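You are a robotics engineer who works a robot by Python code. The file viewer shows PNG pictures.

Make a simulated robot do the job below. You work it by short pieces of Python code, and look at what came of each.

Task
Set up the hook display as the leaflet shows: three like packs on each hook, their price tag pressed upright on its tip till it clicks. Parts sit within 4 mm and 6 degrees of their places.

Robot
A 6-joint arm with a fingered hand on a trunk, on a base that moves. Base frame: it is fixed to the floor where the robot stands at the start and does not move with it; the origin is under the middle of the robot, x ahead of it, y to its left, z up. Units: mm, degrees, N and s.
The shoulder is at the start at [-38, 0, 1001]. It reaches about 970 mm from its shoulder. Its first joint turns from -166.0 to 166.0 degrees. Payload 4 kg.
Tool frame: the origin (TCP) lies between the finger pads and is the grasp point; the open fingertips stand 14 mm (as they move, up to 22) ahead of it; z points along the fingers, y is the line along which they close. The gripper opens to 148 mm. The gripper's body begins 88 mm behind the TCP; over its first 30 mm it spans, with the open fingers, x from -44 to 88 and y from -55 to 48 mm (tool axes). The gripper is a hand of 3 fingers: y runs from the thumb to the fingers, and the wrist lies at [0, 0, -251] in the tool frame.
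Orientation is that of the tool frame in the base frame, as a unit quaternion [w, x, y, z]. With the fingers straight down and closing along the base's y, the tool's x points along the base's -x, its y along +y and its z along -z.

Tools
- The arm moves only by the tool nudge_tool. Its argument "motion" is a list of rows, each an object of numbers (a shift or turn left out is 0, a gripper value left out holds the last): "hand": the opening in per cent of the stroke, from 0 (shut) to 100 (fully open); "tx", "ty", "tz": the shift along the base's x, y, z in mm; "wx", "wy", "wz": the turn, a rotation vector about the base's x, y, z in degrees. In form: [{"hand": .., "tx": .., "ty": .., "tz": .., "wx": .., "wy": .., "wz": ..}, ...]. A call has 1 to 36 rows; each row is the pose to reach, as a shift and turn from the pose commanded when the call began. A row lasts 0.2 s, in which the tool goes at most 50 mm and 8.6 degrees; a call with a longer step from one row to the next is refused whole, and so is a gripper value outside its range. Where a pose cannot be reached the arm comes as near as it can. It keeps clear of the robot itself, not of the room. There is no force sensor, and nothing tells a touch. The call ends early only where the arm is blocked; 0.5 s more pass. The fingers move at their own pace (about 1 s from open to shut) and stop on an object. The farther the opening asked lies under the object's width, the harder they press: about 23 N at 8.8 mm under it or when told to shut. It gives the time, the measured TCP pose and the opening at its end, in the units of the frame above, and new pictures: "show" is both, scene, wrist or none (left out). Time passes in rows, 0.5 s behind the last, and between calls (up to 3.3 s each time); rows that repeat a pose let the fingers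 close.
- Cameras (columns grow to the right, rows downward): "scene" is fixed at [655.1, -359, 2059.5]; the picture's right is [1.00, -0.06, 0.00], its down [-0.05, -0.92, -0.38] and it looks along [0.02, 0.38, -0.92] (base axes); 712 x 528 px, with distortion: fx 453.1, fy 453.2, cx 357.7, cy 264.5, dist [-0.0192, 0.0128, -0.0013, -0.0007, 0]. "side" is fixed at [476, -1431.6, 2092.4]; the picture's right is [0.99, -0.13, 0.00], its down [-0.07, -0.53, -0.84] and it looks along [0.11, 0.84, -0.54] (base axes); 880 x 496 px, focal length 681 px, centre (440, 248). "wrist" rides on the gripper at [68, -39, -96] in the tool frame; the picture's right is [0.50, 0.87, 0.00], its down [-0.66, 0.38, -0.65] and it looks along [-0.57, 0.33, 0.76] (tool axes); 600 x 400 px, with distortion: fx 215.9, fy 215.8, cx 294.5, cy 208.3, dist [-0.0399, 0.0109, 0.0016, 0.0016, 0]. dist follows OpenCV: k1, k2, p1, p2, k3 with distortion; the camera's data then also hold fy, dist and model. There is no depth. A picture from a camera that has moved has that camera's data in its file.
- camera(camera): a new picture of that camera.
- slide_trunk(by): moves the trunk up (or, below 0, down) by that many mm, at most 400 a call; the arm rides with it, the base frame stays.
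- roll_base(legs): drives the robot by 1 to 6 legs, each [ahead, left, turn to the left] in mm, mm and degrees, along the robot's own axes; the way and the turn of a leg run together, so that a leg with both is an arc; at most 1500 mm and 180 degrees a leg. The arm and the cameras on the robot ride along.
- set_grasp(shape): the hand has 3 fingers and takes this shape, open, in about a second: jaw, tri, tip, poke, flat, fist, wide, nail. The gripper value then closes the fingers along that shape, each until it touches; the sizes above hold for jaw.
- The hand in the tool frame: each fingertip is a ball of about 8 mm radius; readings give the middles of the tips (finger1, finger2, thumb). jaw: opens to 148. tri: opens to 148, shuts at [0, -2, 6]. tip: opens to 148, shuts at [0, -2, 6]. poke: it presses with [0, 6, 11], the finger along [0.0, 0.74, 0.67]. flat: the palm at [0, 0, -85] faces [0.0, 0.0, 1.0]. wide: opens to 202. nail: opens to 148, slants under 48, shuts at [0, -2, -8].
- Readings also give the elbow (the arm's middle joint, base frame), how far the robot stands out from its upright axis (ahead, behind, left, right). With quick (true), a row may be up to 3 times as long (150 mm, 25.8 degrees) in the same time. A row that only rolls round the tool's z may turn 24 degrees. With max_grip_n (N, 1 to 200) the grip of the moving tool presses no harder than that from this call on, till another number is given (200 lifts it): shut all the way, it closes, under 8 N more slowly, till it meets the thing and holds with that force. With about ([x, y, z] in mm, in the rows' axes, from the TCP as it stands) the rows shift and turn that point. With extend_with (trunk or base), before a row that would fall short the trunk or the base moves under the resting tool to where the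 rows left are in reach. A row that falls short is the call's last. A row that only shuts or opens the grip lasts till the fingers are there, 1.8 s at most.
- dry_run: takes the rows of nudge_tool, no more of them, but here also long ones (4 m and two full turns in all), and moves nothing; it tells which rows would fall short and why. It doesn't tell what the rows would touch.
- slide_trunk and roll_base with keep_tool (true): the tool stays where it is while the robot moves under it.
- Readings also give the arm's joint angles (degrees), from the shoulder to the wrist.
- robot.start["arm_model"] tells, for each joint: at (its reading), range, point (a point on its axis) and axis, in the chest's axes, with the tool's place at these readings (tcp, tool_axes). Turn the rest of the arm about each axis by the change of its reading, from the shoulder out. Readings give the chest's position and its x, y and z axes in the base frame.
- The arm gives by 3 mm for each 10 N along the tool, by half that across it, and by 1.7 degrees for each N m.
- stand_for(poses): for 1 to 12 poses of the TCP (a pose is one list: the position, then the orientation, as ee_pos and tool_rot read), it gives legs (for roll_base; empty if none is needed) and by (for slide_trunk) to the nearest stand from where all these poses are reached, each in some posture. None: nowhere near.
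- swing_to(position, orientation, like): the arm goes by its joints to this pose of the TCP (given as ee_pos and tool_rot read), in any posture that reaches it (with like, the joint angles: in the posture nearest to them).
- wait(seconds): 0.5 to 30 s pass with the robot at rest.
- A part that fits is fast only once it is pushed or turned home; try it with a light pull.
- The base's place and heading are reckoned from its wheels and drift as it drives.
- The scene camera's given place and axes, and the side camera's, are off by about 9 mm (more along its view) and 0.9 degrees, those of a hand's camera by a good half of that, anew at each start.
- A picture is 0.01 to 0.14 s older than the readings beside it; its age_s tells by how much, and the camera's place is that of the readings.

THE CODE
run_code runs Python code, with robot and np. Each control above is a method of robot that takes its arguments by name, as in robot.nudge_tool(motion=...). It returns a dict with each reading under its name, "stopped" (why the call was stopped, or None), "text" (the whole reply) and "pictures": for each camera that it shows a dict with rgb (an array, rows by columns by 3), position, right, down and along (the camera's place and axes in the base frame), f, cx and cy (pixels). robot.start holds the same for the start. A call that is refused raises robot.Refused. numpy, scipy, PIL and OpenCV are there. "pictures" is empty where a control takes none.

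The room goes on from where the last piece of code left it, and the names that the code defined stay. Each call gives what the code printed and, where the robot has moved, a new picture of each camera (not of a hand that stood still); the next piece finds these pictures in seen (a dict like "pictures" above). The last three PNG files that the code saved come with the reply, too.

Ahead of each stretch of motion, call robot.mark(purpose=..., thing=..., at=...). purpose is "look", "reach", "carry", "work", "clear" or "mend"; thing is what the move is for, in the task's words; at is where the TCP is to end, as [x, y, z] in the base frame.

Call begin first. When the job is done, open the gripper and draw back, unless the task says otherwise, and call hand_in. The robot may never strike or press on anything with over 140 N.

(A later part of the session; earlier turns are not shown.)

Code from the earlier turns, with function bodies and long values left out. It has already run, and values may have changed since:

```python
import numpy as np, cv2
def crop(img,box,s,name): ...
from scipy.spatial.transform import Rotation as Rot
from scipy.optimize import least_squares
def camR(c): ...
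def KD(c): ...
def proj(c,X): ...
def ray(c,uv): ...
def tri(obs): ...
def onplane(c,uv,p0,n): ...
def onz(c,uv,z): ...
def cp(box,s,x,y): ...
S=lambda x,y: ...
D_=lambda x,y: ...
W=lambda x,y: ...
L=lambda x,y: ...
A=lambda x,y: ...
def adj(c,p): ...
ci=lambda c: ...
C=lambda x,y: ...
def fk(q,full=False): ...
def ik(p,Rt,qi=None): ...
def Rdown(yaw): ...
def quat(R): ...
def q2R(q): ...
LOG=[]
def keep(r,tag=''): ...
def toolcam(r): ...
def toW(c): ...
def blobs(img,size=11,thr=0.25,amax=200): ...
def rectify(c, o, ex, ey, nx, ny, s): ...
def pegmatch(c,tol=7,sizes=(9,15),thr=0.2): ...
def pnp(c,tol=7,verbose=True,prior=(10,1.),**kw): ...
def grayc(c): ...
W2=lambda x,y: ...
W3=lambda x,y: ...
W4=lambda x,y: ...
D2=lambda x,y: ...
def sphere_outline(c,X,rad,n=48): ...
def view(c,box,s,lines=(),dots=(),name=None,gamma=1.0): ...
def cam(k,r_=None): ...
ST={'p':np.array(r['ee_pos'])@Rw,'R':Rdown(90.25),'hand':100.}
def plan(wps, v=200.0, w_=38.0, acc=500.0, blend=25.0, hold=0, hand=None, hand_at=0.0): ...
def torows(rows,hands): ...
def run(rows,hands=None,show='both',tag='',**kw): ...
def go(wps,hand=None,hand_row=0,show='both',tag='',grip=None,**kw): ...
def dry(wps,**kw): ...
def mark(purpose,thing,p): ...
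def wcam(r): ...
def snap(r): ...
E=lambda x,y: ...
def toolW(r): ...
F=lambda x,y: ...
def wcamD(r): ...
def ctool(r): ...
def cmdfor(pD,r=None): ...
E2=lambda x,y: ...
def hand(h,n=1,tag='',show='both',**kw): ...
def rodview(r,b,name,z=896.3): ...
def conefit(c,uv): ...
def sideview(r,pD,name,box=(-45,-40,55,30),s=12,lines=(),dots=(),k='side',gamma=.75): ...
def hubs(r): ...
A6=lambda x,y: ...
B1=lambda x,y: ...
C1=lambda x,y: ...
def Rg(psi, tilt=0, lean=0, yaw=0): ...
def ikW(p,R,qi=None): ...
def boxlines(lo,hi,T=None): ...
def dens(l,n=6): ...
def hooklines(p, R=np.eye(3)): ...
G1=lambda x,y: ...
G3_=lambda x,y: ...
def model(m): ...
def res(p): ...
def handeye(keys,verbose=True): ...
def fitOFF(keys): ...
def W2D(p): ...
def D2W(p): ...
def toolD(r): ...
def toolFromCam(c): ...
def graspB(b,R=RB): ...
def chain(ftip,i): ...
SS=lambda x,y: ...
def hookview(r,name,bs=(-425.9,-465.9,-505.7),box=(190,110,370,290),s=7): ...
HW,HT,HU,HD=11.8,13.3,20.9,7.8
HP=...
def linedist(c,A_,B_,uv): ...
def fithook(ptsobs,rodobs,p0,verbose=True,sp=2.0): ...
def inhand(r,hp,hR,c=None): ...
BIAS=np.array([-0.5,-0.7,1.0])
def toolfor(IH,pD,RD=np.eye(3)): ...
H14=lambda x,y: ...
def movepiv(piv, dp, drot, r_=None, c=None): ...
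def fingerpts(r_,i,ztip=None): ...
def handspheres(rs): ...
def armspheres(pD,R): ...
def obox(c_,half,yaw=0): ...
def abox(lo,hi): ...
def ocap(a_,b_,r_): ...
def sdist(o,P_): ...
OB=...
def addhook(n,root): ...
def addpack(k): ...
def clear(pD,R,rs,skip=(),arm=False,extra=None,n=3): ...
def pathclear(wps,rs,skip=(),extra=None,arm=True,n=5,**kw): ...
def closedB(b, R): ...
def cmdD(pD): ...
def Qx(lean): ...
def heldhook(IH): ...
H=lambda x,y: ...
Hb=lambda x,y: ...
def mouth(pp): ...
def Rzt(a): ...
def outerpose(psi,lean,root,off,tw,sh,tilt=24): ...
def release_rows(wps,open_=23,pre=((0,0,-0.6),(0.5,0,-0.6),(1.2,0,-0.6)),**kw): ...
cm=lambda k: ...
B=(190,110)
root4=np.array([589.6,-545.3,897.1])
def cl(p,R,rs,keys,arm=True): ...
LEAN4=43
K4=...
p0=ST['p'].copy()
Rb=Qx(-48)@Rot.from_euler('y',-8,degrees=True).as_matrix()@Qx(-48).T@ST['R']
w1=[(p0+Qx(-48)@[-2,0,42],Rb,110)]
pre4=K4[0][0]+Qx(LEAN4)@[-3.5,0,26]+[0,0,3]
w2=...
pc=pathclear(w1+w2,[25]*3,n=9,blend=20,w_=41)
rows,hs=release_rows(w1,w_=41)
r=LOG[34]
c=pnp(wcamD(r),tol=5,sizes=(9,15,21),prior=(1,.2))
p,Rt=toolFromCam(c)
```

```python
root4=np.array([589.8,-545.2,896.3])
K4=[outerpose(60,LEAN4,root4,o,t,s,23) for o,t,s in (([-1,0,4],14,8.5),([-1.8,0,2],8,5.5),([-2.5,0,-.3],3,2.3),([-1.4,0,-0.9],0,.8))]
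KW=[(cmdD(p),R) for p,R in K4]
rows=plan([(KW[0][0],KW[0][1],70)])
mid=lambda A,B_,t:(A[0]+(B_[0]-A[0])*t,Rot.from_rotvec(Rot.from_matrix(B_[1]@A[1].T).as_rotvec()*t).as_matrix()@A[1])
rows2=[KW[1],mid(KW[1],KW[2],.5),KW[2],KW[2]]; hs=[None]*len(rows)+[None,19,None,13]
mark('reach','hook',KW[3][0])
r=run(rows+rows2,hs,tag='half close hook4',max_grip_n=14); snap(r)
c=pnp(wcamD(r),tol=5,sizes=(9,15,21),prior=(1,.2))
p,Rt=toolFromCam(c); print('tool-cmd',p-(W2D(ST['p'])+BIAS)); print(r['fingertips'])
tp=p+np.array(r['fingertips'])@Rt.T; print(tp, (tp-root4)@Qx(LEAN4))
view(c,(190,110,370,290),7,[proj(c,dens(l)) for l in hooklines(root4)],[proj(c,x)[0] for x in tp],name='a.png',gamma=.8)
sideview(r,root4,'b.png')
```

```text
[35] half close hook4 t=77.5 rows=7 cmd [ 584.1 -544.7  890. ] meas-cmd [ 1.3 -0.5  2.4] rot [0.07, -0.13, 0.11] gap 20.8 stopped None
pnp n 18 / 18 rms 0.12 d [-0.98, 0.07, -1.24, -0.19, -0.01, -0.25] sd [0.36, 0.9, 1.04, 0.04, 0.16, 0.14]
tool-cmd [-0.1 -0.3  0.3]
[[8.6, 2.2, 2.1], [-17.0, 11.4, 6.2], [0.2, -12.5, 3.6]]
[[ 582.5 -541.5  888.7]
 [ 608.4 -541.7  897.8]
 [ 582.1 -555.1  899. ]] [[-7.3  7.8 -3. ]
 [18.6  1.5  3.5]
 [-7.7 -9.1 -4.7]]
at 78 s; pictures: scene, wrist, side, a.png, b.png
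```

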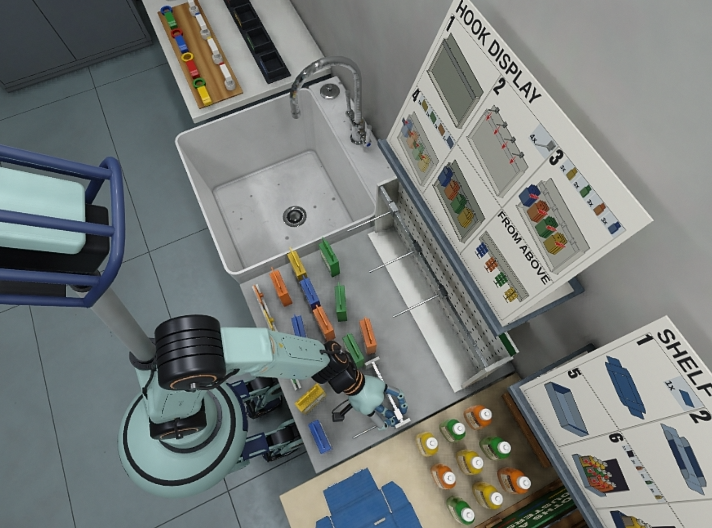

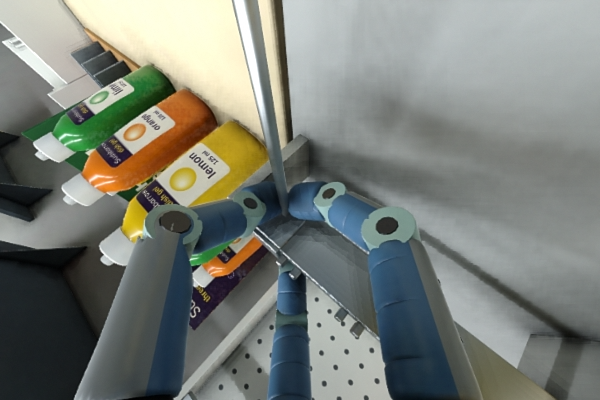

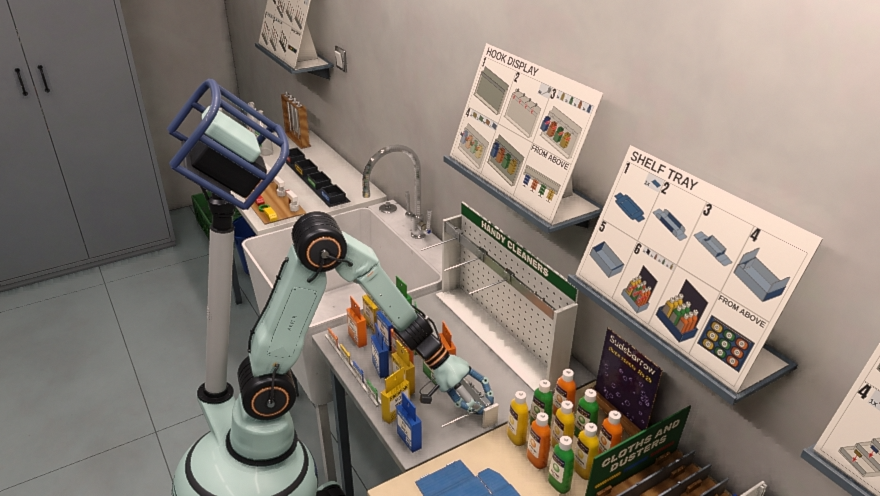

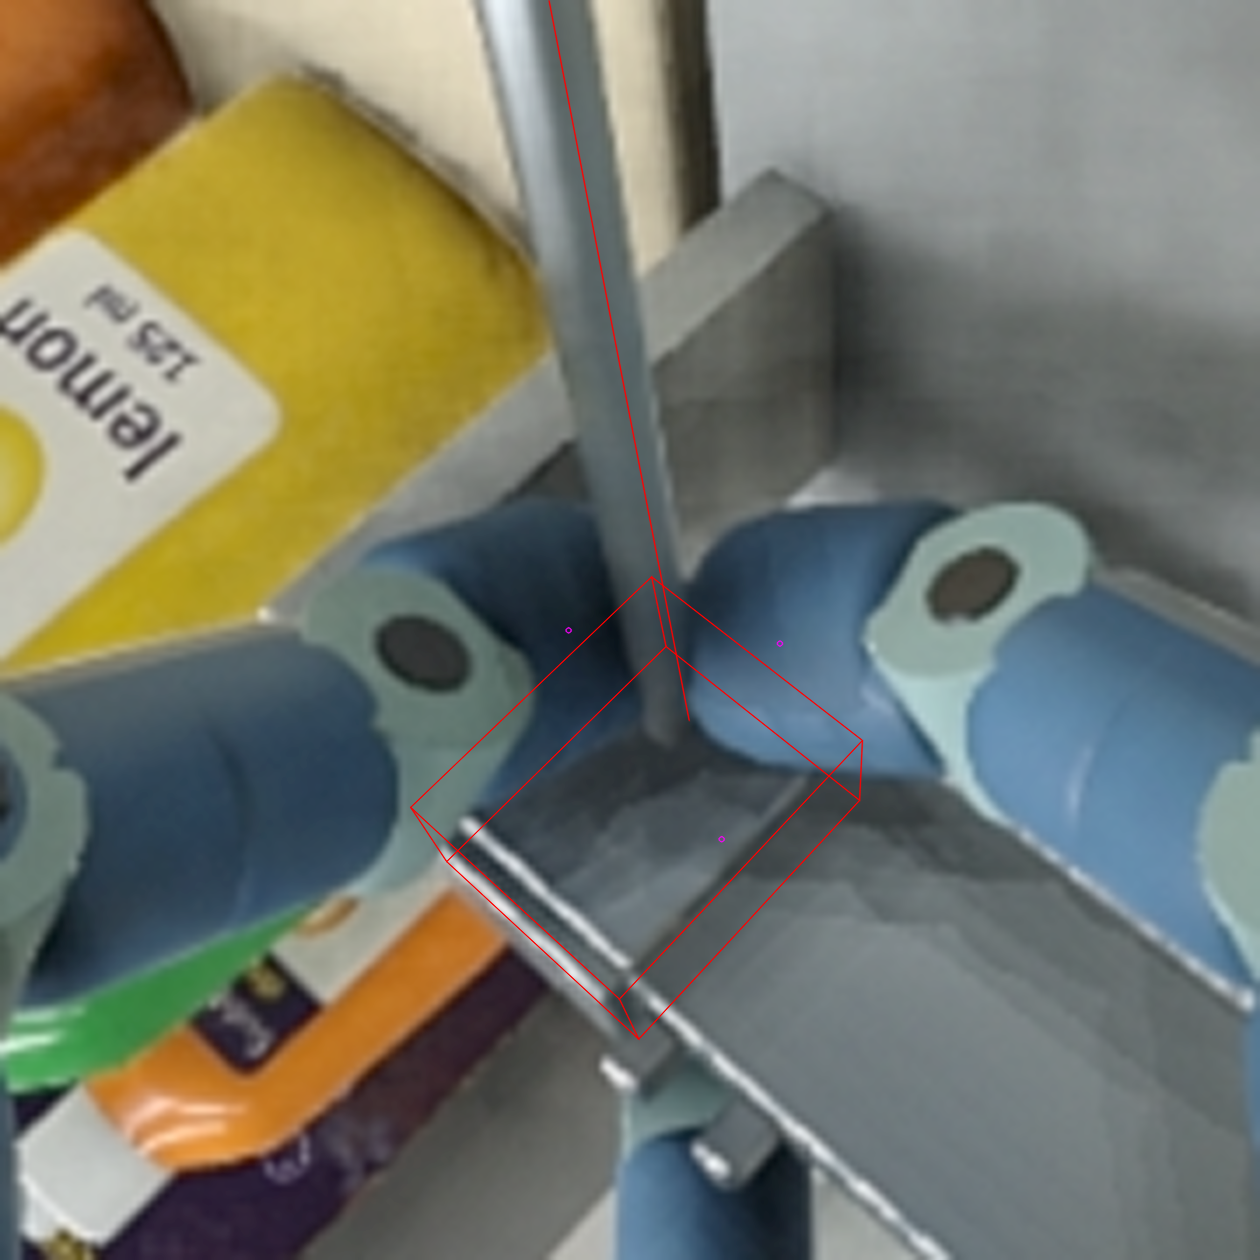

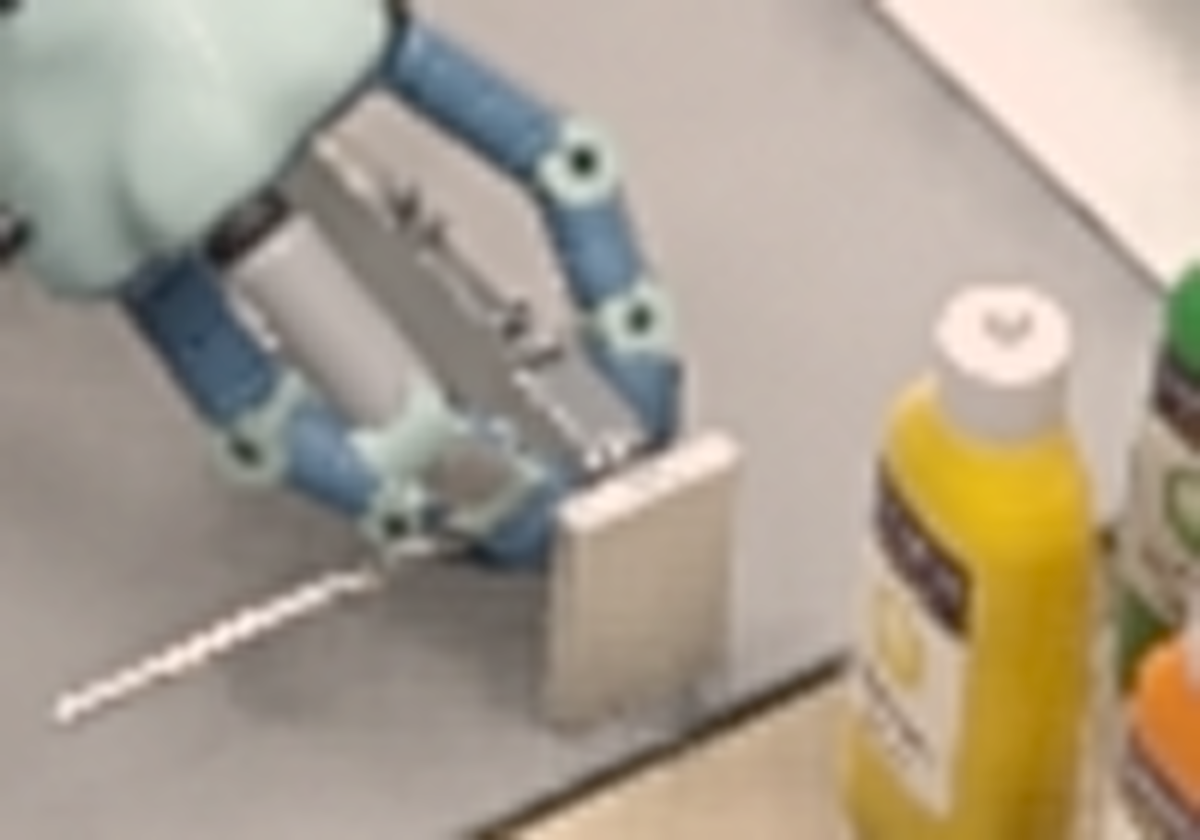

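```python
r25=LOG[25]; c25=wcamD(r25); B3=(250,160)
pts=[(c25,'tfl',cp(B3,14,508,680),.4),(c25,'tbl',cp(B3,14,862,445),.6),(c25,'tbr',cp(B3,14,1165,975),.4),(c25,'tfr',cp(B3,14,830,1177),.4)]
rods=[(c25,[cp(B3,14,520,770),cp(B3,14,280,920),cp(B3,14,10,1095)],.5)]
h2,R2_=fithook(pts,rods,toolD(r25)[0]+[1,0,0])
for k,uv in {'back out':(735,290),'back in':(685,320),'front out':(445,500),'front in':(475,440)}.items():
    x=onplane(c25,cp(B3,14,*uv),h2+R2_@[0,HW,0],R2_[:,1]); print(k,R2_.T@(x-h2))
p,Rt=toolD(r25); print((p+np.array(r25['fingertips'])@Rt.T-h2)@R2_)
piv=root4+[-7,-1,-2]
for ang in (0,-3,-5):
    Q_=Rot.from_euler('y',ang,degrees=True).as_matrix()
    pn=piv+Q_@(K4[3][0]-piv); Rn=Q_@K4[3][1]
    print(ang,(pn+np.array(LOG[35]['fingertips'])@Rn.T-root4).round(1).tolist(),clear(pn,Rn,[12,20,13],skip=('sadS4','rodS4','srail'),arm=True,n=5))
```

```text
hook [ 779.2 -246.  1132.1] rot [-1.4 -1.4  3.8] sd [0.7 0.6 1.  1.  1.9 0.7] res [ 0.2 -1.2 -1.6  0.8 -0.3  0.4  4.   0.4 -0.9 -0.1  0.1]
back out [14.9 11.8 -0.2]
back in [12.6 11.8 -0.5]
front out [ 0.9 11.8  2. ]
front in [ 3.1 11.8 -2.3]
[[19.7  2.7  2.3]
 [-6.1 -4.7 -4.9]
 [-6.5 10.9 -2.5]]
0 [[-6.4, 1.7, -8.1], [19.8, 2.7, 0.1], [-5.9, -11.6, 2.4]] [(0.1, 'endR', 'th'), (17.5, 'table', 'f1'), (18.9, 'tabY2', 'wrist'), (27.3, 'tabY3', 'wrist'), (31.2, 'tabG3', 'roll')]
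-3 [[-6.1, 1.7, -8.1], [19.7, 2.7, 1.5], [-6.1, -11.6, 2.4]] [(0.1, 'endR', 'th'), (16.3, 'tabY2', 'roll'), (16.8, 'table', 'f1'), (20.2, 'tabY3', 'wrist'), (29.2, 'bodyB3', 'cam')]
-5 [[-5.9, 1.7, -8.0], [19.5, 2.7, 2.4], [-6.3, -11.6, 2.5]] [(0.1, 'endR', 'th'), (13.1, 'tabY2', 'roll'), (15.8, 'tabY3', 'wrist'), (16.4, 'table', 'f1'), (28.0, 'bodyB3', 'cam')]
at 78 s; pictures: none, as the robot has not moved
```

```python
pk,Rk=outerpose(60,LEAN4,root4,[-1.6,0,-0.7],-1.5,.8,23)
Q_=Rot.from_euler('y',-6,degrees=True).as_matrix()
pn=piv+Q_@(pk-piv); Rn=Q_@Rk
print((pn+np.array(LOG[35]['fingertips'])@Rn.T-root4).round(1).tolist(),clear(pn,Rn,[12,20,13],skip=('sadS4','rodS4','srail'),arm=True,n=5))
A=(ST['p'],ST['R']); E=(cmdD(pn),Rn)
r=run([mid(A,E,.5),E,E,E],[None,None,None,0],tag='grip hook4',max_grip_n=14); snap(r)
c=pnp(wcamD(r),tol=5,sizes=(9,15,21),prior=(1,.2))
p,Rt=toolFromCam(c); print('tool-cmd',p-(W2D(ST['p'])+BIAS)); print(r['fingertips'])
tp=p+np.array(r['fingertips'])@Rt.T; print(tp-root4)
view(c,(190,110,370,290),7,[proj(c,dens(l)) for l in hooklines(root4)],[proj(c,x)[0] for x in tp],name='a.png',gamma=.8)
sideview(r,root4,'b.png',dots=[root4+[-116.5,0,0]])
```

```text
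[[-6.2, 1.7, -7.8], [19.2, 3.3, 2.6], [-6.3, -11.5, 2.8]] [(0.2, 'endR', 'th'), (11.5, 'tabY2', 'roll'), (13.9, 'tabY3', 'wrist'), (16.4, 'table', 'f1'), (27.0, 'bodyB3', 'cam')]
[36] grip hook4 t=79.0 rows=4 cmd [ 584.8 -546.5  890.2] meas-cmd [ 1.3 -1.2 -0.5] rot [-0.24, 0.04, -0.23] gap 21.3 stopped None
pnp n 19 / 20 rms 0.09 d [-1.58, -0.26, -0.39, -0.15, -0.17, -0.19] sd [0.4, 0.85, 0.87, 0.04, 0.13, 0.13]
tool-cmd [-0.5 -0.6 -0.8]
[[7.7, 1.1, 2.0], [-18.0, 11.0, 5.6], [-0.2, -11.9, 1.4]]
[[ -6.6   0.2  -7.6]
 [ 19.    2.3   2.9]
 [ -7.4 -10.3   3.4]]
at 79 s; pictures: scene, wrist, side, a.png, b.png
```

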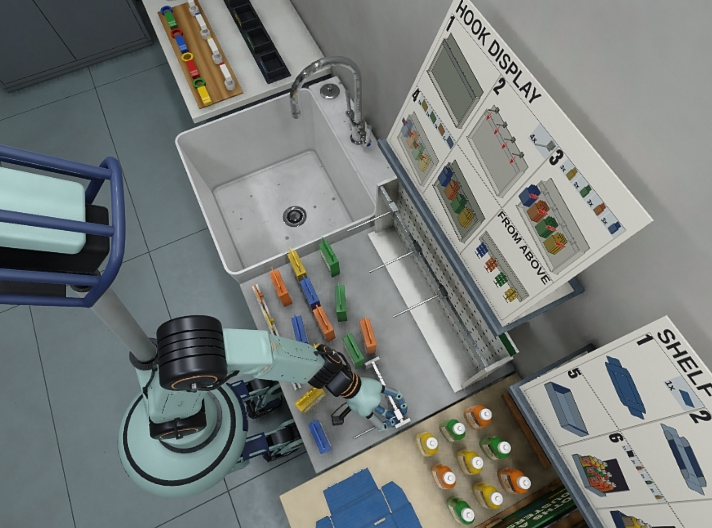

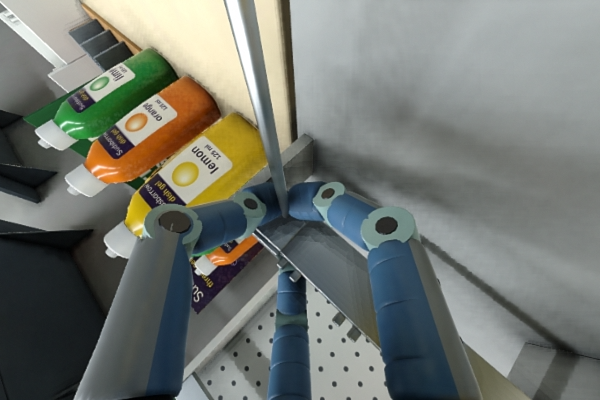

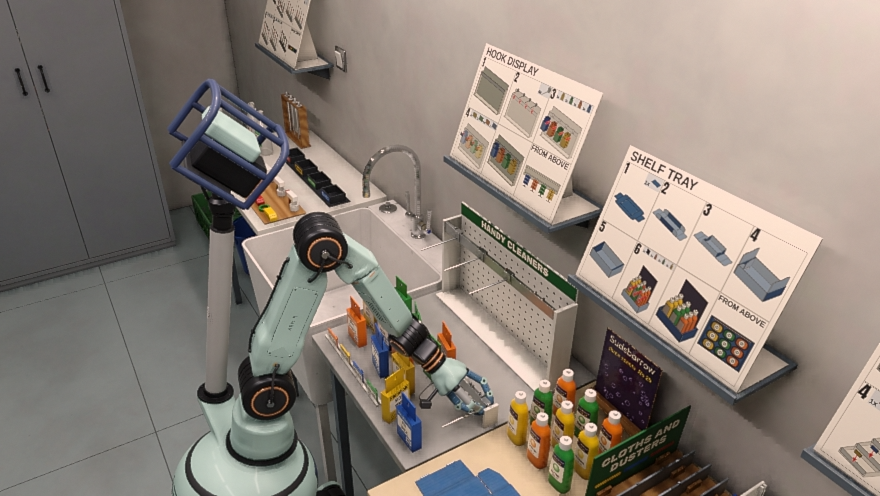

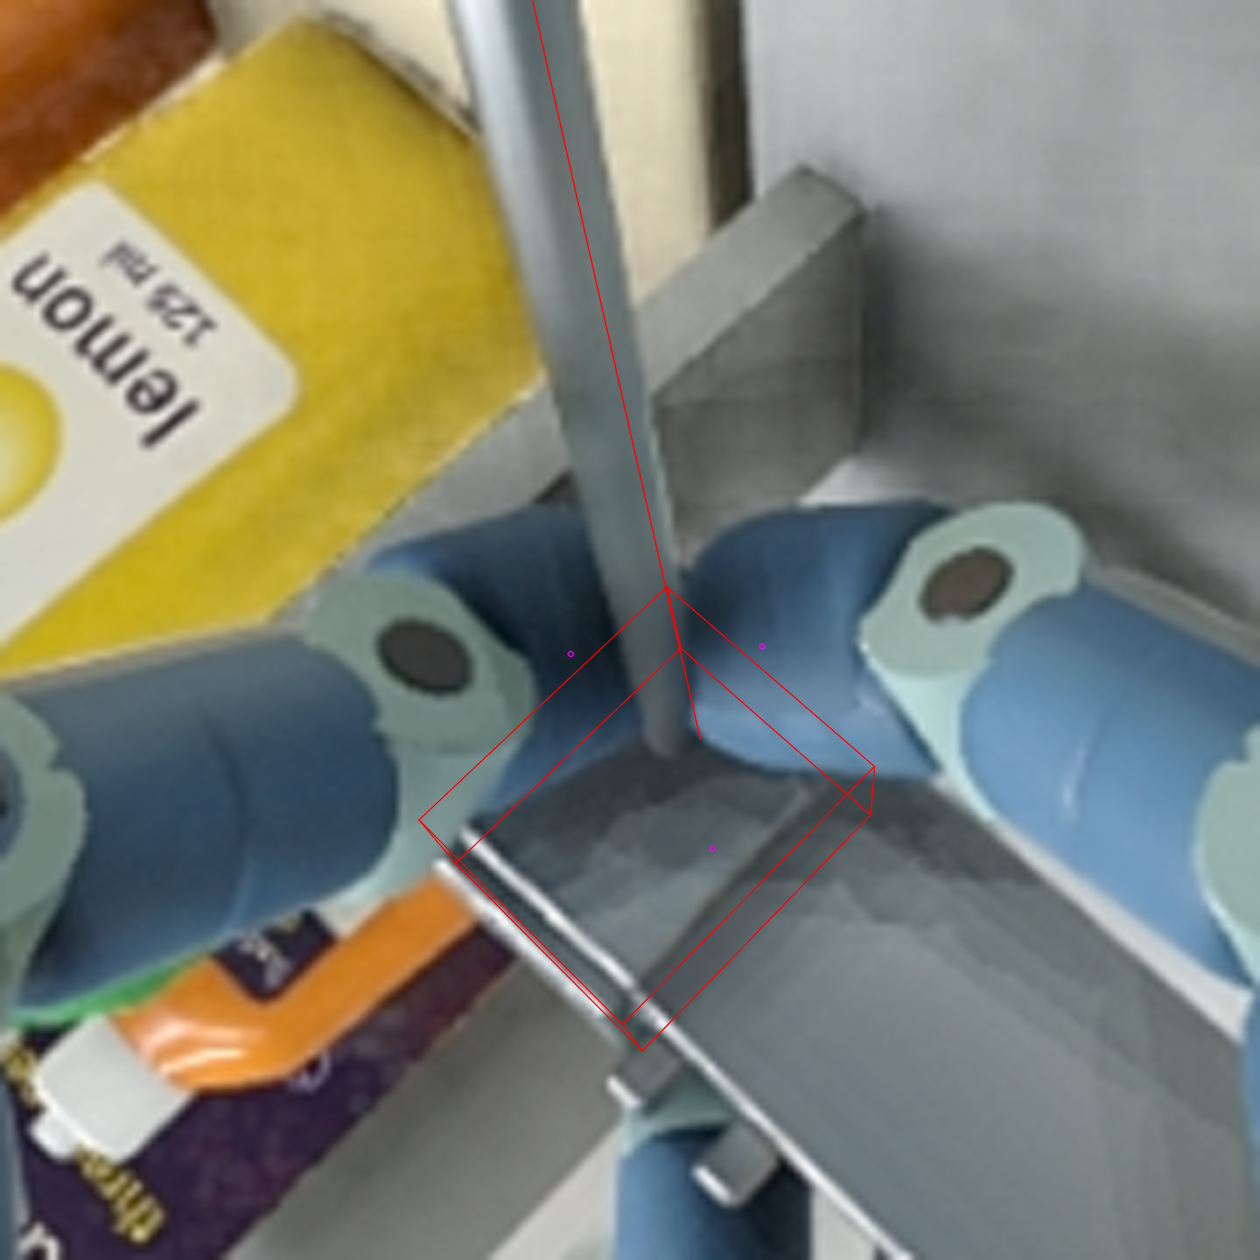

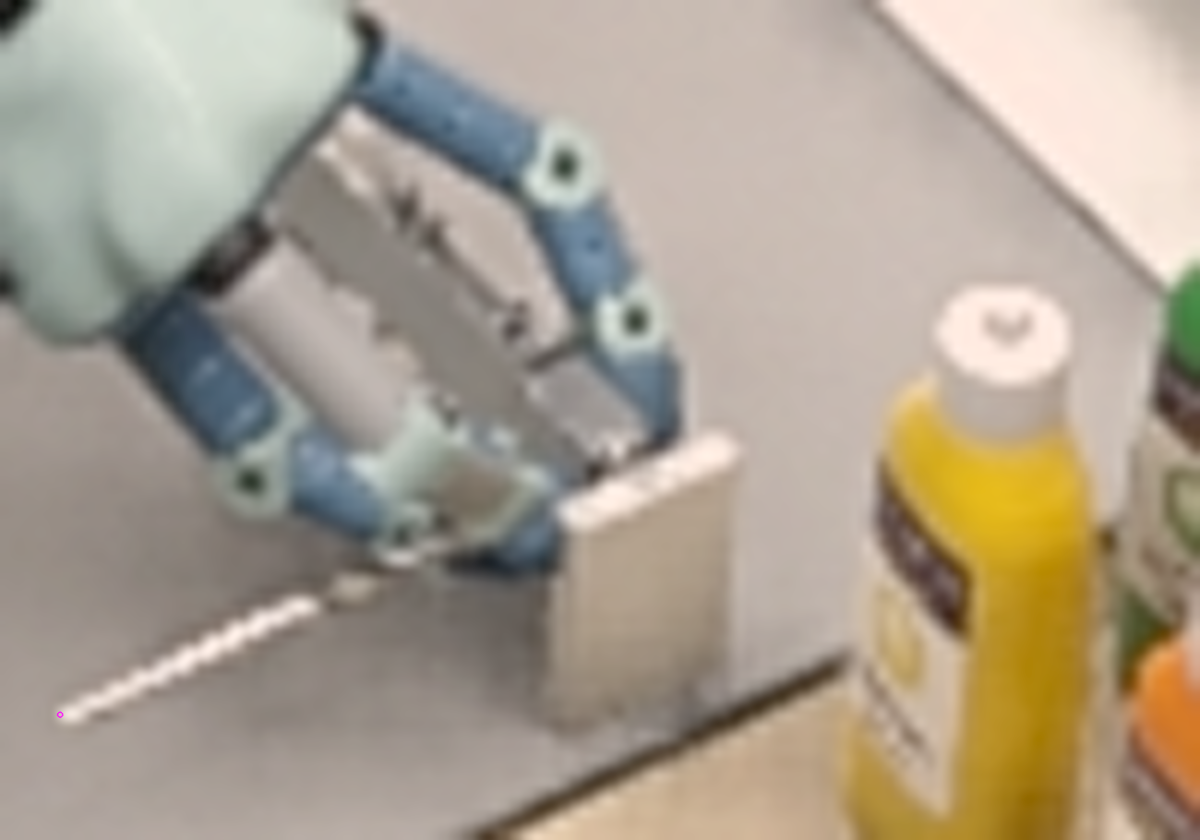

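```python
p0=ST['p'].copy()
wps=[(p0+[0,0.7,6],None,25),(p0+[0,1,46],None,90)]
print(pathclear(wps,[12,20,13],skip=('sadS4','rodS4','srail')))
mark('carry','hook',wps[-1][0])
r=go(wps,tag='lift hook4',blend=3); snap(r)
c=pnp(wcamD(r),tol=5,sizes=(9,15,21),prior=(1,.2))
p,Rt=toolFromCam(c); print('tool-cmd',p-(W2D(ST['p'])+BIAS)); print(r['fingertips'])
view(c,(190,110,370,290),7,[],[],name='a.png',gamma=.8)
bx=sideview(r,root4+[-50,0,45],'b.png',box=(-45,-35,55,35)); print(bx)
bx2=sideview(r,root4+[-50,0,45],'c.png',box=(-45,-35,55,35),k='scene'); print(bx2)
```

```text
([(0.4, 'endR', 'th', 0), (12.7, 'tabY2', 'roll', 0), (17.1, 'tabY3', 'wrist', 0), (18.2, 'table', 'f1', 0), (27.0, 'bodyB3', 'cam', 0)], 5)
[37] lift hook4 t=80.4 rows=5 cmd [ 584.8 -545.5  936.2] meas-cmd [-0.3 -1.6  1. ] rot [-0.22, -0.13, -0.16] gap 19.2 stopped None
pnp n 31 / 31 rms 0.14 d [-1.15, 0.74, -0.78, -0.1, -0.01, -0.22] sd [0.28, 0.62, 0.84, 0.05, 0.13, 0.1]
tool-cmd [-1.2 -0.1 -0.4]
[[7.7, 3.2, 3.2], [-17.6, 9.8, 6.1], [-0.1, -13.5, 3.5]]
(420, 366, 520, 436)
(332, 387, 432, 457)
at 80 s; pictures: scene, wrist, side, a.png, b.png, c.png
```

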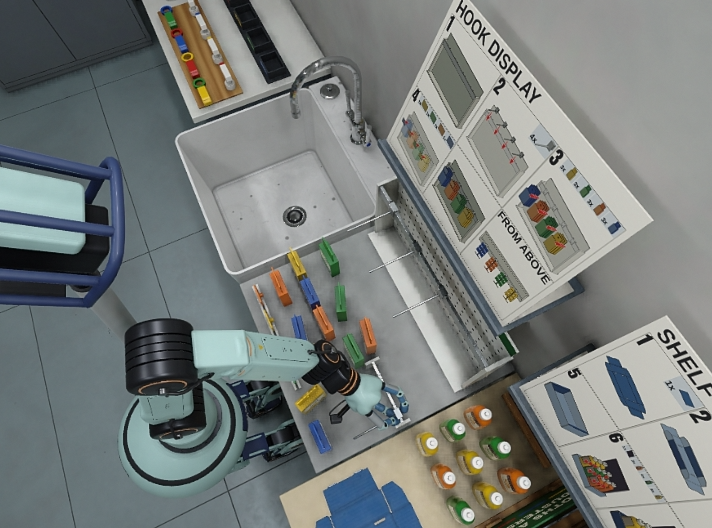

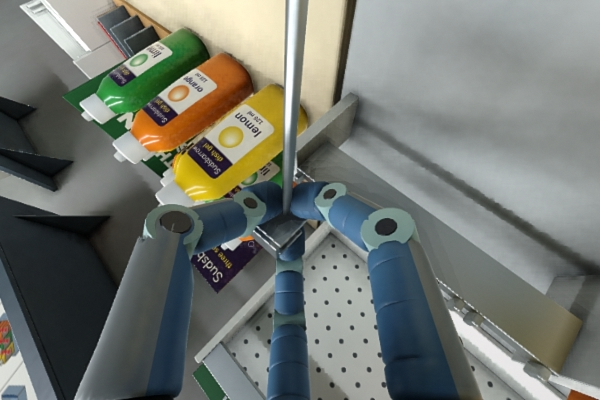

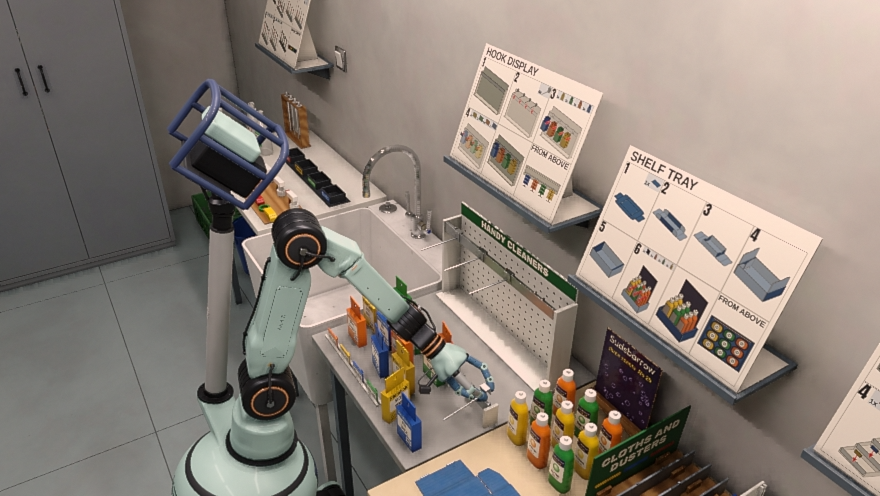

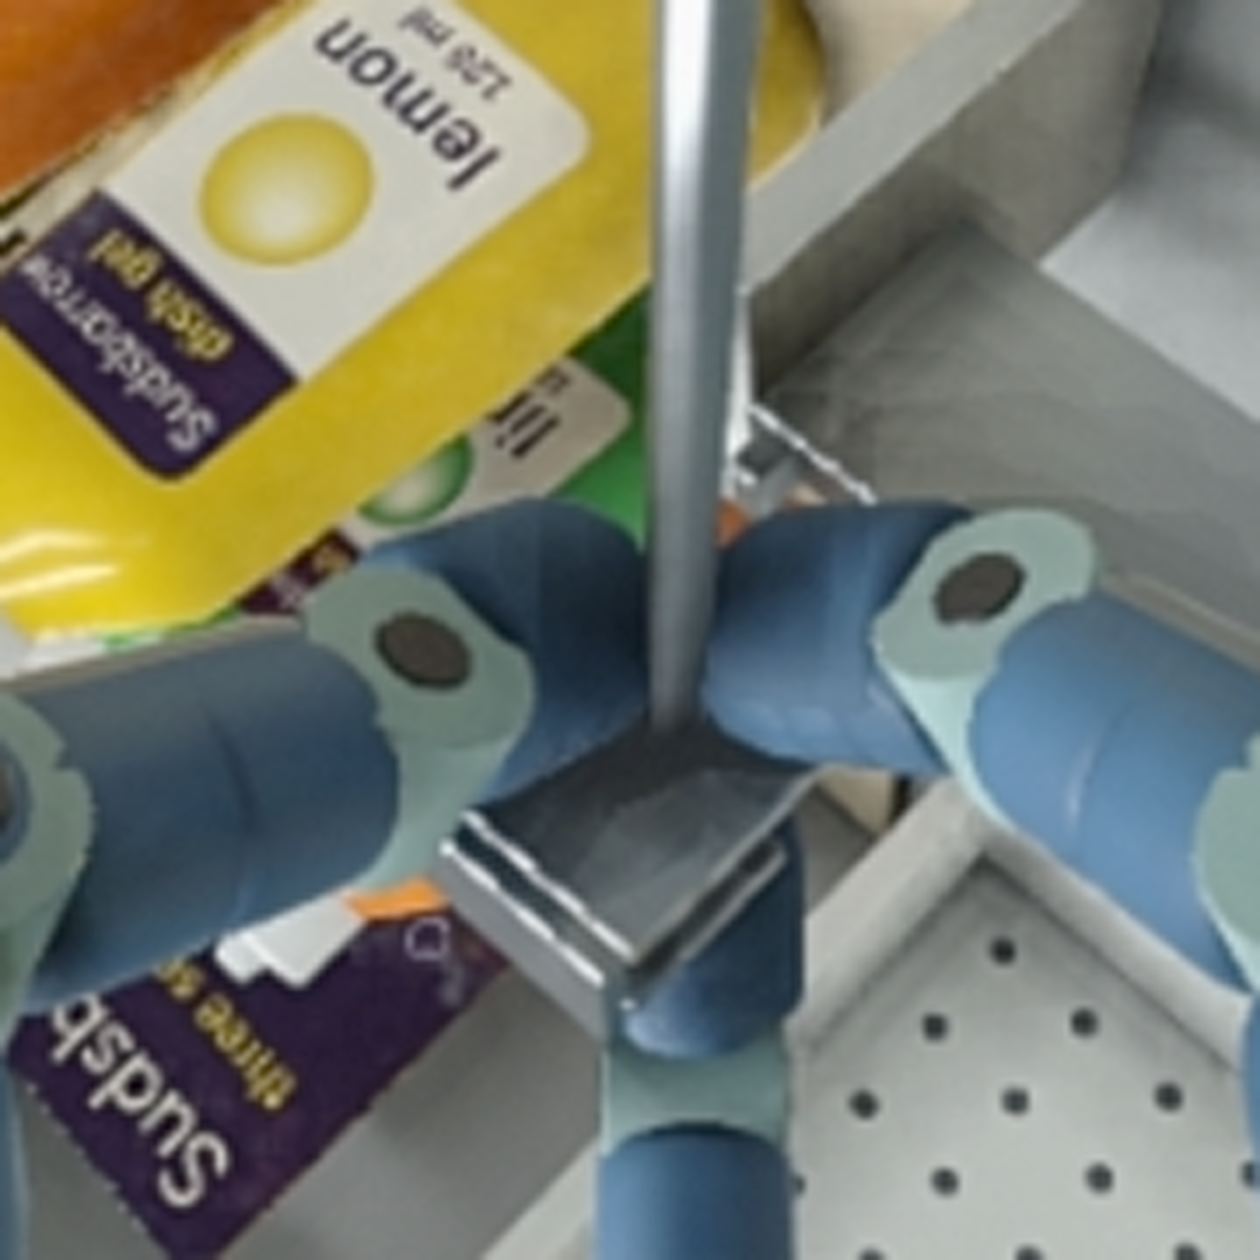

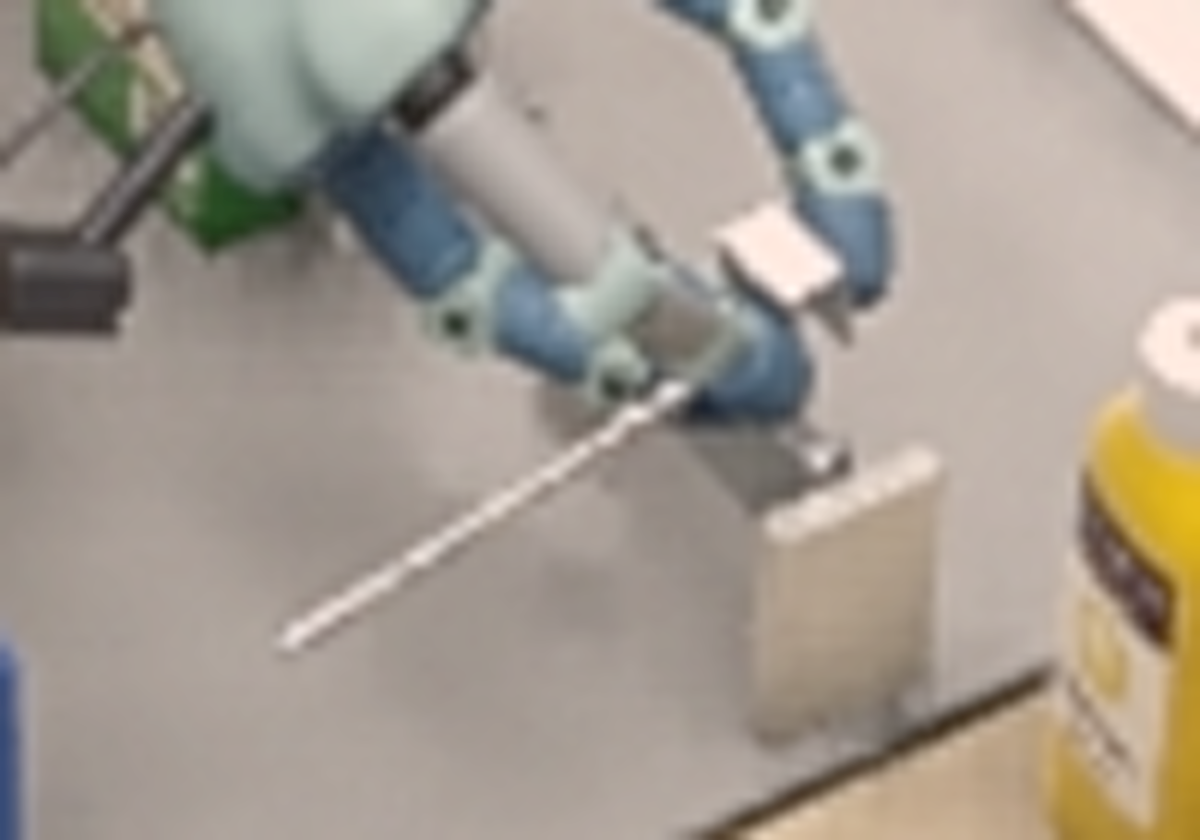

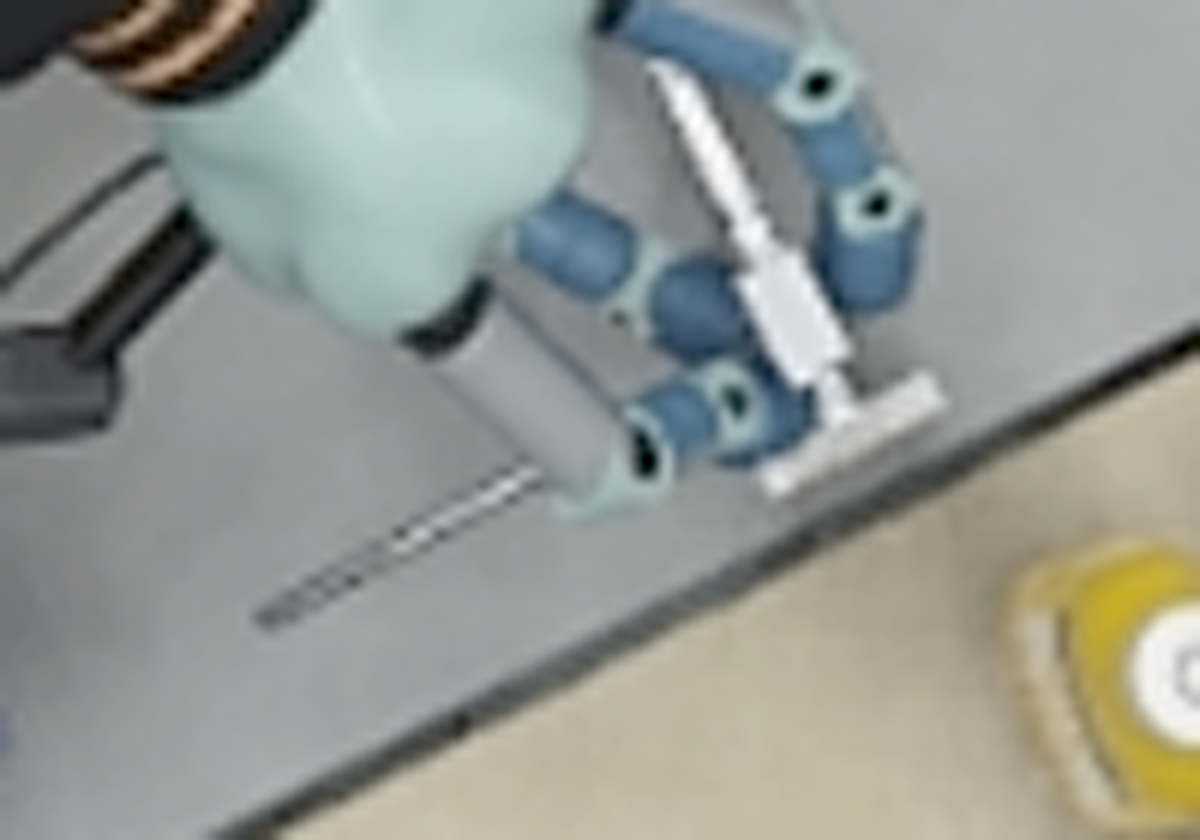

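```python
HP['root']=[0,0,0.]
r=LOG[37]; cs=cam('side',r); csc=cam('scene',r)
pts=[(cs,k,cp(bx,12,*uv),.5) for k,uv in dict(tfl=(717,235),tbl=(775,205),tbr=(843,268),tfr=(790,305),tip=(280,645)).items()]
pts+=[(csc,k,cp(bx2,12,*uv),.5) for k,uv in dict(tfl=(738,278),tbl=(793,245),tbr=(850,350),tfr=(797,388),tip=(255,622)).items()]
pts+=[(c,'root',cp(B,7,675,720),.8),(c,'tfr',cp(B,7,443,850),.5),(c,'tfl',cp(B,7,622,1003),.5)]
rods=[(c,[cp(B,7,712,0),cp(B,7,690,450)],.5)]
def fithook(ptsobs,rodobs,p0,verbose=True,sp=3.0,sr=20):
    def pose(x): return p0+x[:3],Rot.from_rotvec(np.radians(x[3:])).as_matrix()
    def res(x):
        p,R=pose(x); o=[]
        for c,k,uv,sg in ptsobs: o+=list((proj(c,p+R@HP[k])[0]-uv)/sg)
        for c,uv,sg in rodobs: o+=list(linedist(c,p,p+R@HP['tip'],uv)/sg)
        return np.r_[o,x[:3]/sp,x[3:]/sr]
    s=least_squares(res,np.zeros(6),loss='soft_l1'); sd_=np.sqrt(np.diag(np.linalg.inv(s.jac.T@s.jac)))
    if verbose: print('hook',pose(s.x)[0],'rot',s.x[3:].round(1),'sd',sd_.round(1),'res',s.fun[:-6].round(1))
    return pose(s.x)
hp,hR=fithook(pts,rods,root4+[0,0,47])
IH=inhand(r,hp,hR,c); print(IH[0])
p,Rt=toolFromCam(c); print('tips in hook',(p+np.array(r['fingertips'])@Rt.T-hp)@hR)
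view(c,(190,110,370,290),7,[proj(c,dens([hp,hp+hR@HP['tip']*.6]))],[proj(c,hp+hR@HP[k])[0] for k in HP if k!='tip'],name='a.png',gamma=.8)
for pit in (0,-1,-4,-8):
    pT,RT_=toolfor(IH,[778.8,-486,1133],Rot.from_euler('y',pit,degrees=True).as_matrix())
    print(pit,RT_[:,2],clear(W2D(pT)+BIAS,RT_,[12,20,13],arm=True,n=5),armspheres(W2D(pT),RT_)[3].round())
```

```text
hook [ 589.4 -546.1  942.7] rot [ -5.3 -10.5   0.8] sd [0.5 0.4 0.4 1.1 0.5 0.5] res [ -0.3  -1.1  -0.9  -1.7  -0.7  -1.6  -0.9  -2.1   0.2  -0.4  -0.2  -3.    0.6  -3.    0.7  -1.8  -0.5  -2.6   1.2  -2.2   0.8   0.3 -13.1 -10.9  -0.   -2.2
   0.3  -0.3]
[-2.7 -0.7  2. ]
tips in hook [[ -6.8   4.3  -7.7]
 [ 18.4   3.2  -0.1]
 [ -7.2 -10.6   3.1]]
0 [ 0.3 -0.6 -0.8] [(5.6, 'rail', 'f1'), (11.0, 'shelf', 'roll'), (16.6, 'panel', 'f2'), (19.5, 'leaflet', 'wrist'), (46.8, 'sideR', 'th')] [  2.  16.   0.  69. -38.  65. -61.]
-1 [ 0.3 -0.6 -0.7] [(5.4, 'rail', 'f1'), (14.0, 'shelf', 'roll'), (17.2, 'panel', 'f2'), (22.7, 'leaflet', 'wrist'), (46.8, 'sideR', 'th')] [  2.  16.   0.  70. -38.  64. -60.]
-4 [ 0.4 -0.6 -0.7] [(4.7, 'rail', 'f1'), (19.2, 'panel', 'f2'), (23.0, 'shelf', 'roll'), (32.1, 'leaflet', 'wrist'), (46.7, 'sideR', 'th')] [  2.  14.   0.  74. -40.  60. -56.]
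-8 [ 0.4 -0.6 -0.7] [(3.8, 'rail', 'f1'), (21.6, 'panel', 'f2'), (35.0, 'shelf', 'roll'), (44.6, 'leaflet', 'wrist'), (46.6, 'sideR', 'th')] [  2.  12.   0.  78. -42.  55. -51.]
at 80 s; pictures: a.png
```

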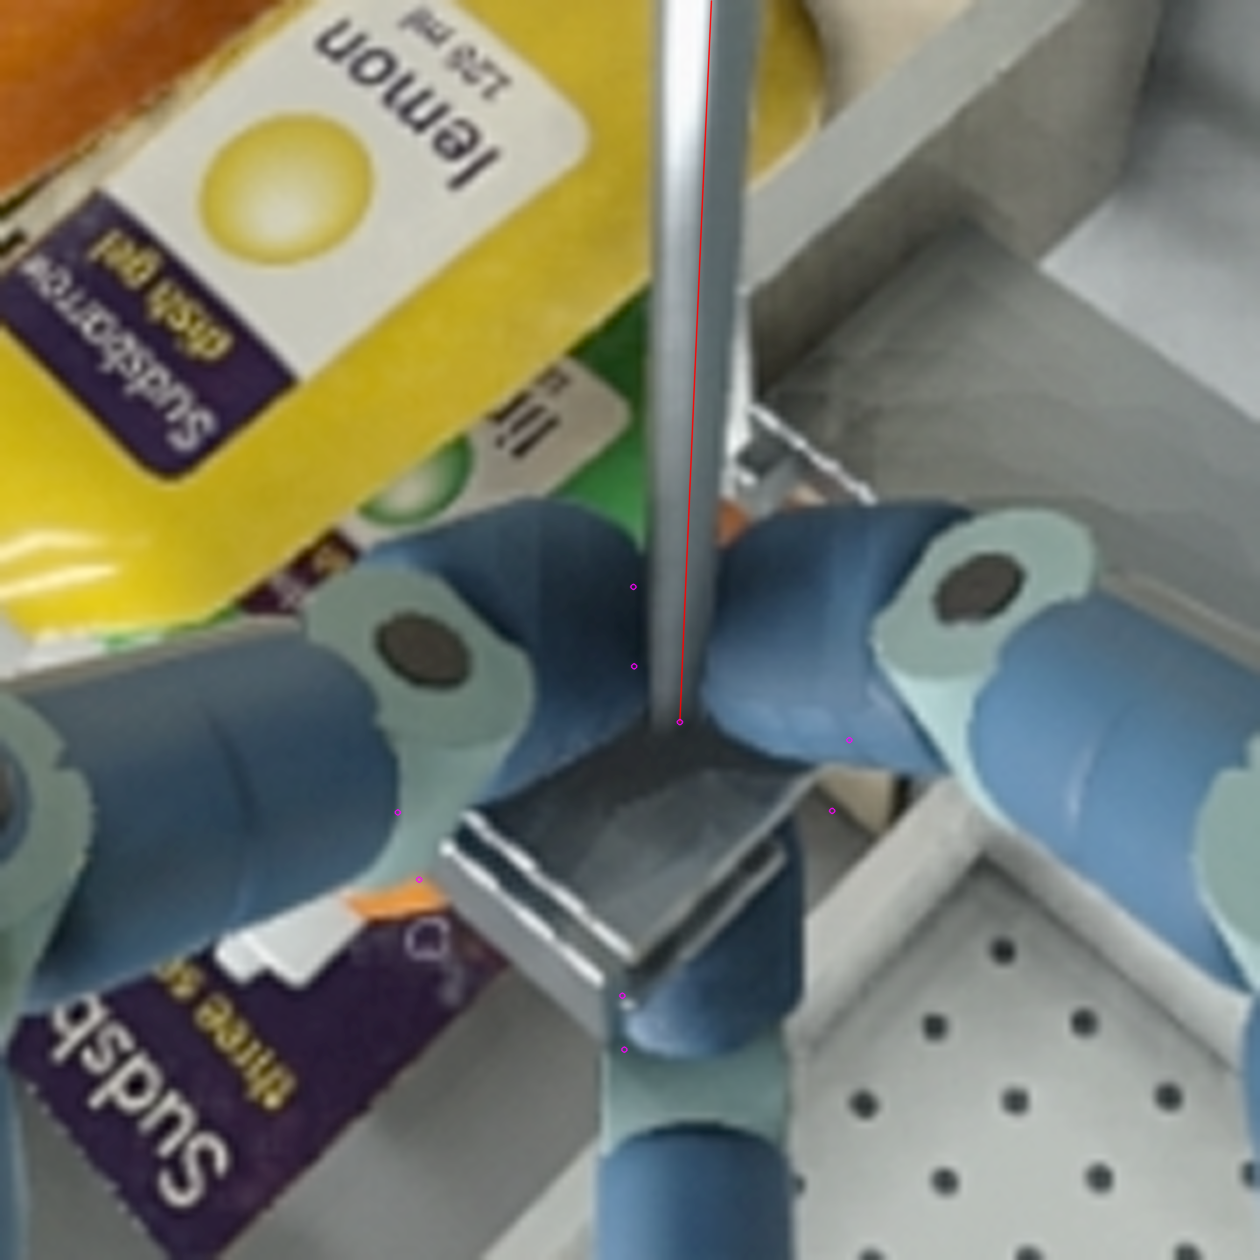

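```python
def fithook2(ptsobs,rodobs,p0,offc=(),sp=3.0,sr=20,so=1.0):
    def pose(x): return p0+x[:3],Rot.from_rotvec(np.radians(x[3:6])).as_matrix()
    def res(x):
        p,R=pose(x); o=[]
        for c_,k,uv,sg in ptsobs:
            d=np.zeros(2)
            for j,cc in enumerate(offc):
                if cc is c_: d=x[6+2*j:8+2*j]
            o+=list((proj(c_,p+R@HP[k])[0]+d-uv)/sg)
        for c_,uv,sg in rodobs: o+=list(linedist(c_,p,p+R@HP['tip'],uv)/sg)
        return np.r_[o,x[:3]/sp,x[3:6]/sr,x[6:]/so]
    n=6+2*len(offc)
    s=least_squares(res,np.zeros(n),loss='soft_l1'); sd_=np.sqrt(np.diag(np.linalg.inv(s.jac.T@s.jac)))
    print('hook',pose(s.x)[0],'rot',s.x[3:6].round(1),'off',s.x[6:].round(1),'sd',sd_[:6].round(1),'res',s.fun[:-n].round(1))
    return pose(s.x)
pts=[x for x in pts if not (x[0] is c and x[1]=='tfr')]
rods=[(c,[cp(B,7,712,0),cp(B,7,690,450)],.5)]
hp,hR=fithook2(pts,rods,root4+[0,0,47],offc=(cs,csc))
IH=inhand(r,hp,hR,c); print(IH[0]); print('tips in hook',(p+np.array(r['fingertips'])@Rt.T-hp)@hR)
OB.pop('sadS4',None); OB.pop('rodS4',None)
pT,RT_=toolfor(IH,[778.8,-486,1134],Rot.from_euler('y',-1,degrees=True).as_matrix())
p0=ST['p'].copy()
wps=[(p0+[8,6,90],None),(np.array([670,-505,1135.]),RT_),(pT+[-35,0,10],RT_),(pT,RT_,60)]
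print(pathclear(wps,[12,20,13],skip=('endR',),extra=heldhook(IH),n=8,blend=40))
```

```text
hook [ 588.7 -545.9  943.1] rot [ -5.8 -10.    0.1] off [0.6 0.9 0.1 1.4] sd [1.5 0.5 0.3 1.  0.5 0.5] res [ 0.4  0.4 -0.1 -0.1 -0.1 -0.1 -0.5 -0.6  0.   0.  -0.4 -0.5  0.5 -0.3  0.3  0.9 -0.9  0.   0.2 -0.4  0.4  0.7 -0.1 -0.5  0.1  0. ]
[-2.5 -1.   1.3]
tips in hook [[ -6.2   4.1  -8.3]
 [ 18.9   3.2  -0.5]
 [ -6.5 -10.9   2.4]]
([(5.1, 'rail', 'f1', 12), (10.1, 'srail', 'f1', 0), (15.2, 'shelf', 'roll', 12), (17.3, 'panel', 'f2', 12), (25.2, 'leaflet', 'wrist', 12), (35.8, 'bodyB3', 'cam', 0), (38.4, 'tabB3', 'cam', 0), (46.6, 'sideR', 'th', 12)], 13)
at 80 s; pictures: none, as the robot has not moved
```

```python
mark('carry','hook',pT)
r=go(wps,tag='hook4 above slot4',blend=40); snap(r)
c=pnp(wcamD(r),tol=5,sizes=(9,15,21),prior=(1,.2))
p,Rt=toolFromCam(c); hp=p+Rt@IH[0]; hR=Rt@IH[1]; print(hp,np.degrees(Rot.from_matrix(hR).as_rotvec()),r['fingertips'])
rail=[dens([[783,b_,1115.5] for b_ in (-420,-550)]),dens([[789,b_,1115.5] for b_ in (-420,-550)])]+[dens([[783,b_,1115.5],[789,b_,1115.5]]) for b_ in (-472.5,-499.5)]
view(c,(190,110,370,290),7,[proj(c,l) for l in rail]+[proj(c,dens([hp,hp+hR@HP['tip']*.6]))],[proj(c,hp+hR@HP[k])[0] for k in HP if k!='tip'],name='a.png',gamma=.8)
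bx=sideview(r,hp+[-50,0,0],'b.png',box=(-45,-35,55,35),dots=[hp+hR@HP[k] for k in ('tip','tfl','tbl','tbr','tfr')]); print(bx)
bx2=sideview(r,hp+[-50,0,0],'c.png',box=(-45,-35,55,35),dots=[hp+hR@HP[k] for k in ('tip','tfl','tbl','tbr','tfr')],k='scene'); print(bx2)
```

```text
[38] hook4 above slot4 t=83.5 rows=13 cmd [ 773.3 -484.9 1127.2] meas-cmd [ 1.  -0.5  1.8] rot [0.07, -0.03, 0.01] gap 20.6 stopped None
pnp n 77 / 79 rms 0.14 d [-0.41, -1.28, -0.66, -0.13, 0.21, -0.13] sd [0.1, 0.13, 0.1, 0.02, 0.02, 0.02]
[ 779.  -486.7 1133.3] [ 0.  -0.8 -0.1] [[9.1, 4.2, 3.1], [-17.1, 9.5, 5.7], [0.1, -12.1, 3.0]]
(475, 263, 575, 333)
(404, 313, 504, 383)
at 83 s; pictures: scene, wrist, side, a.png, b.png, c.png
```

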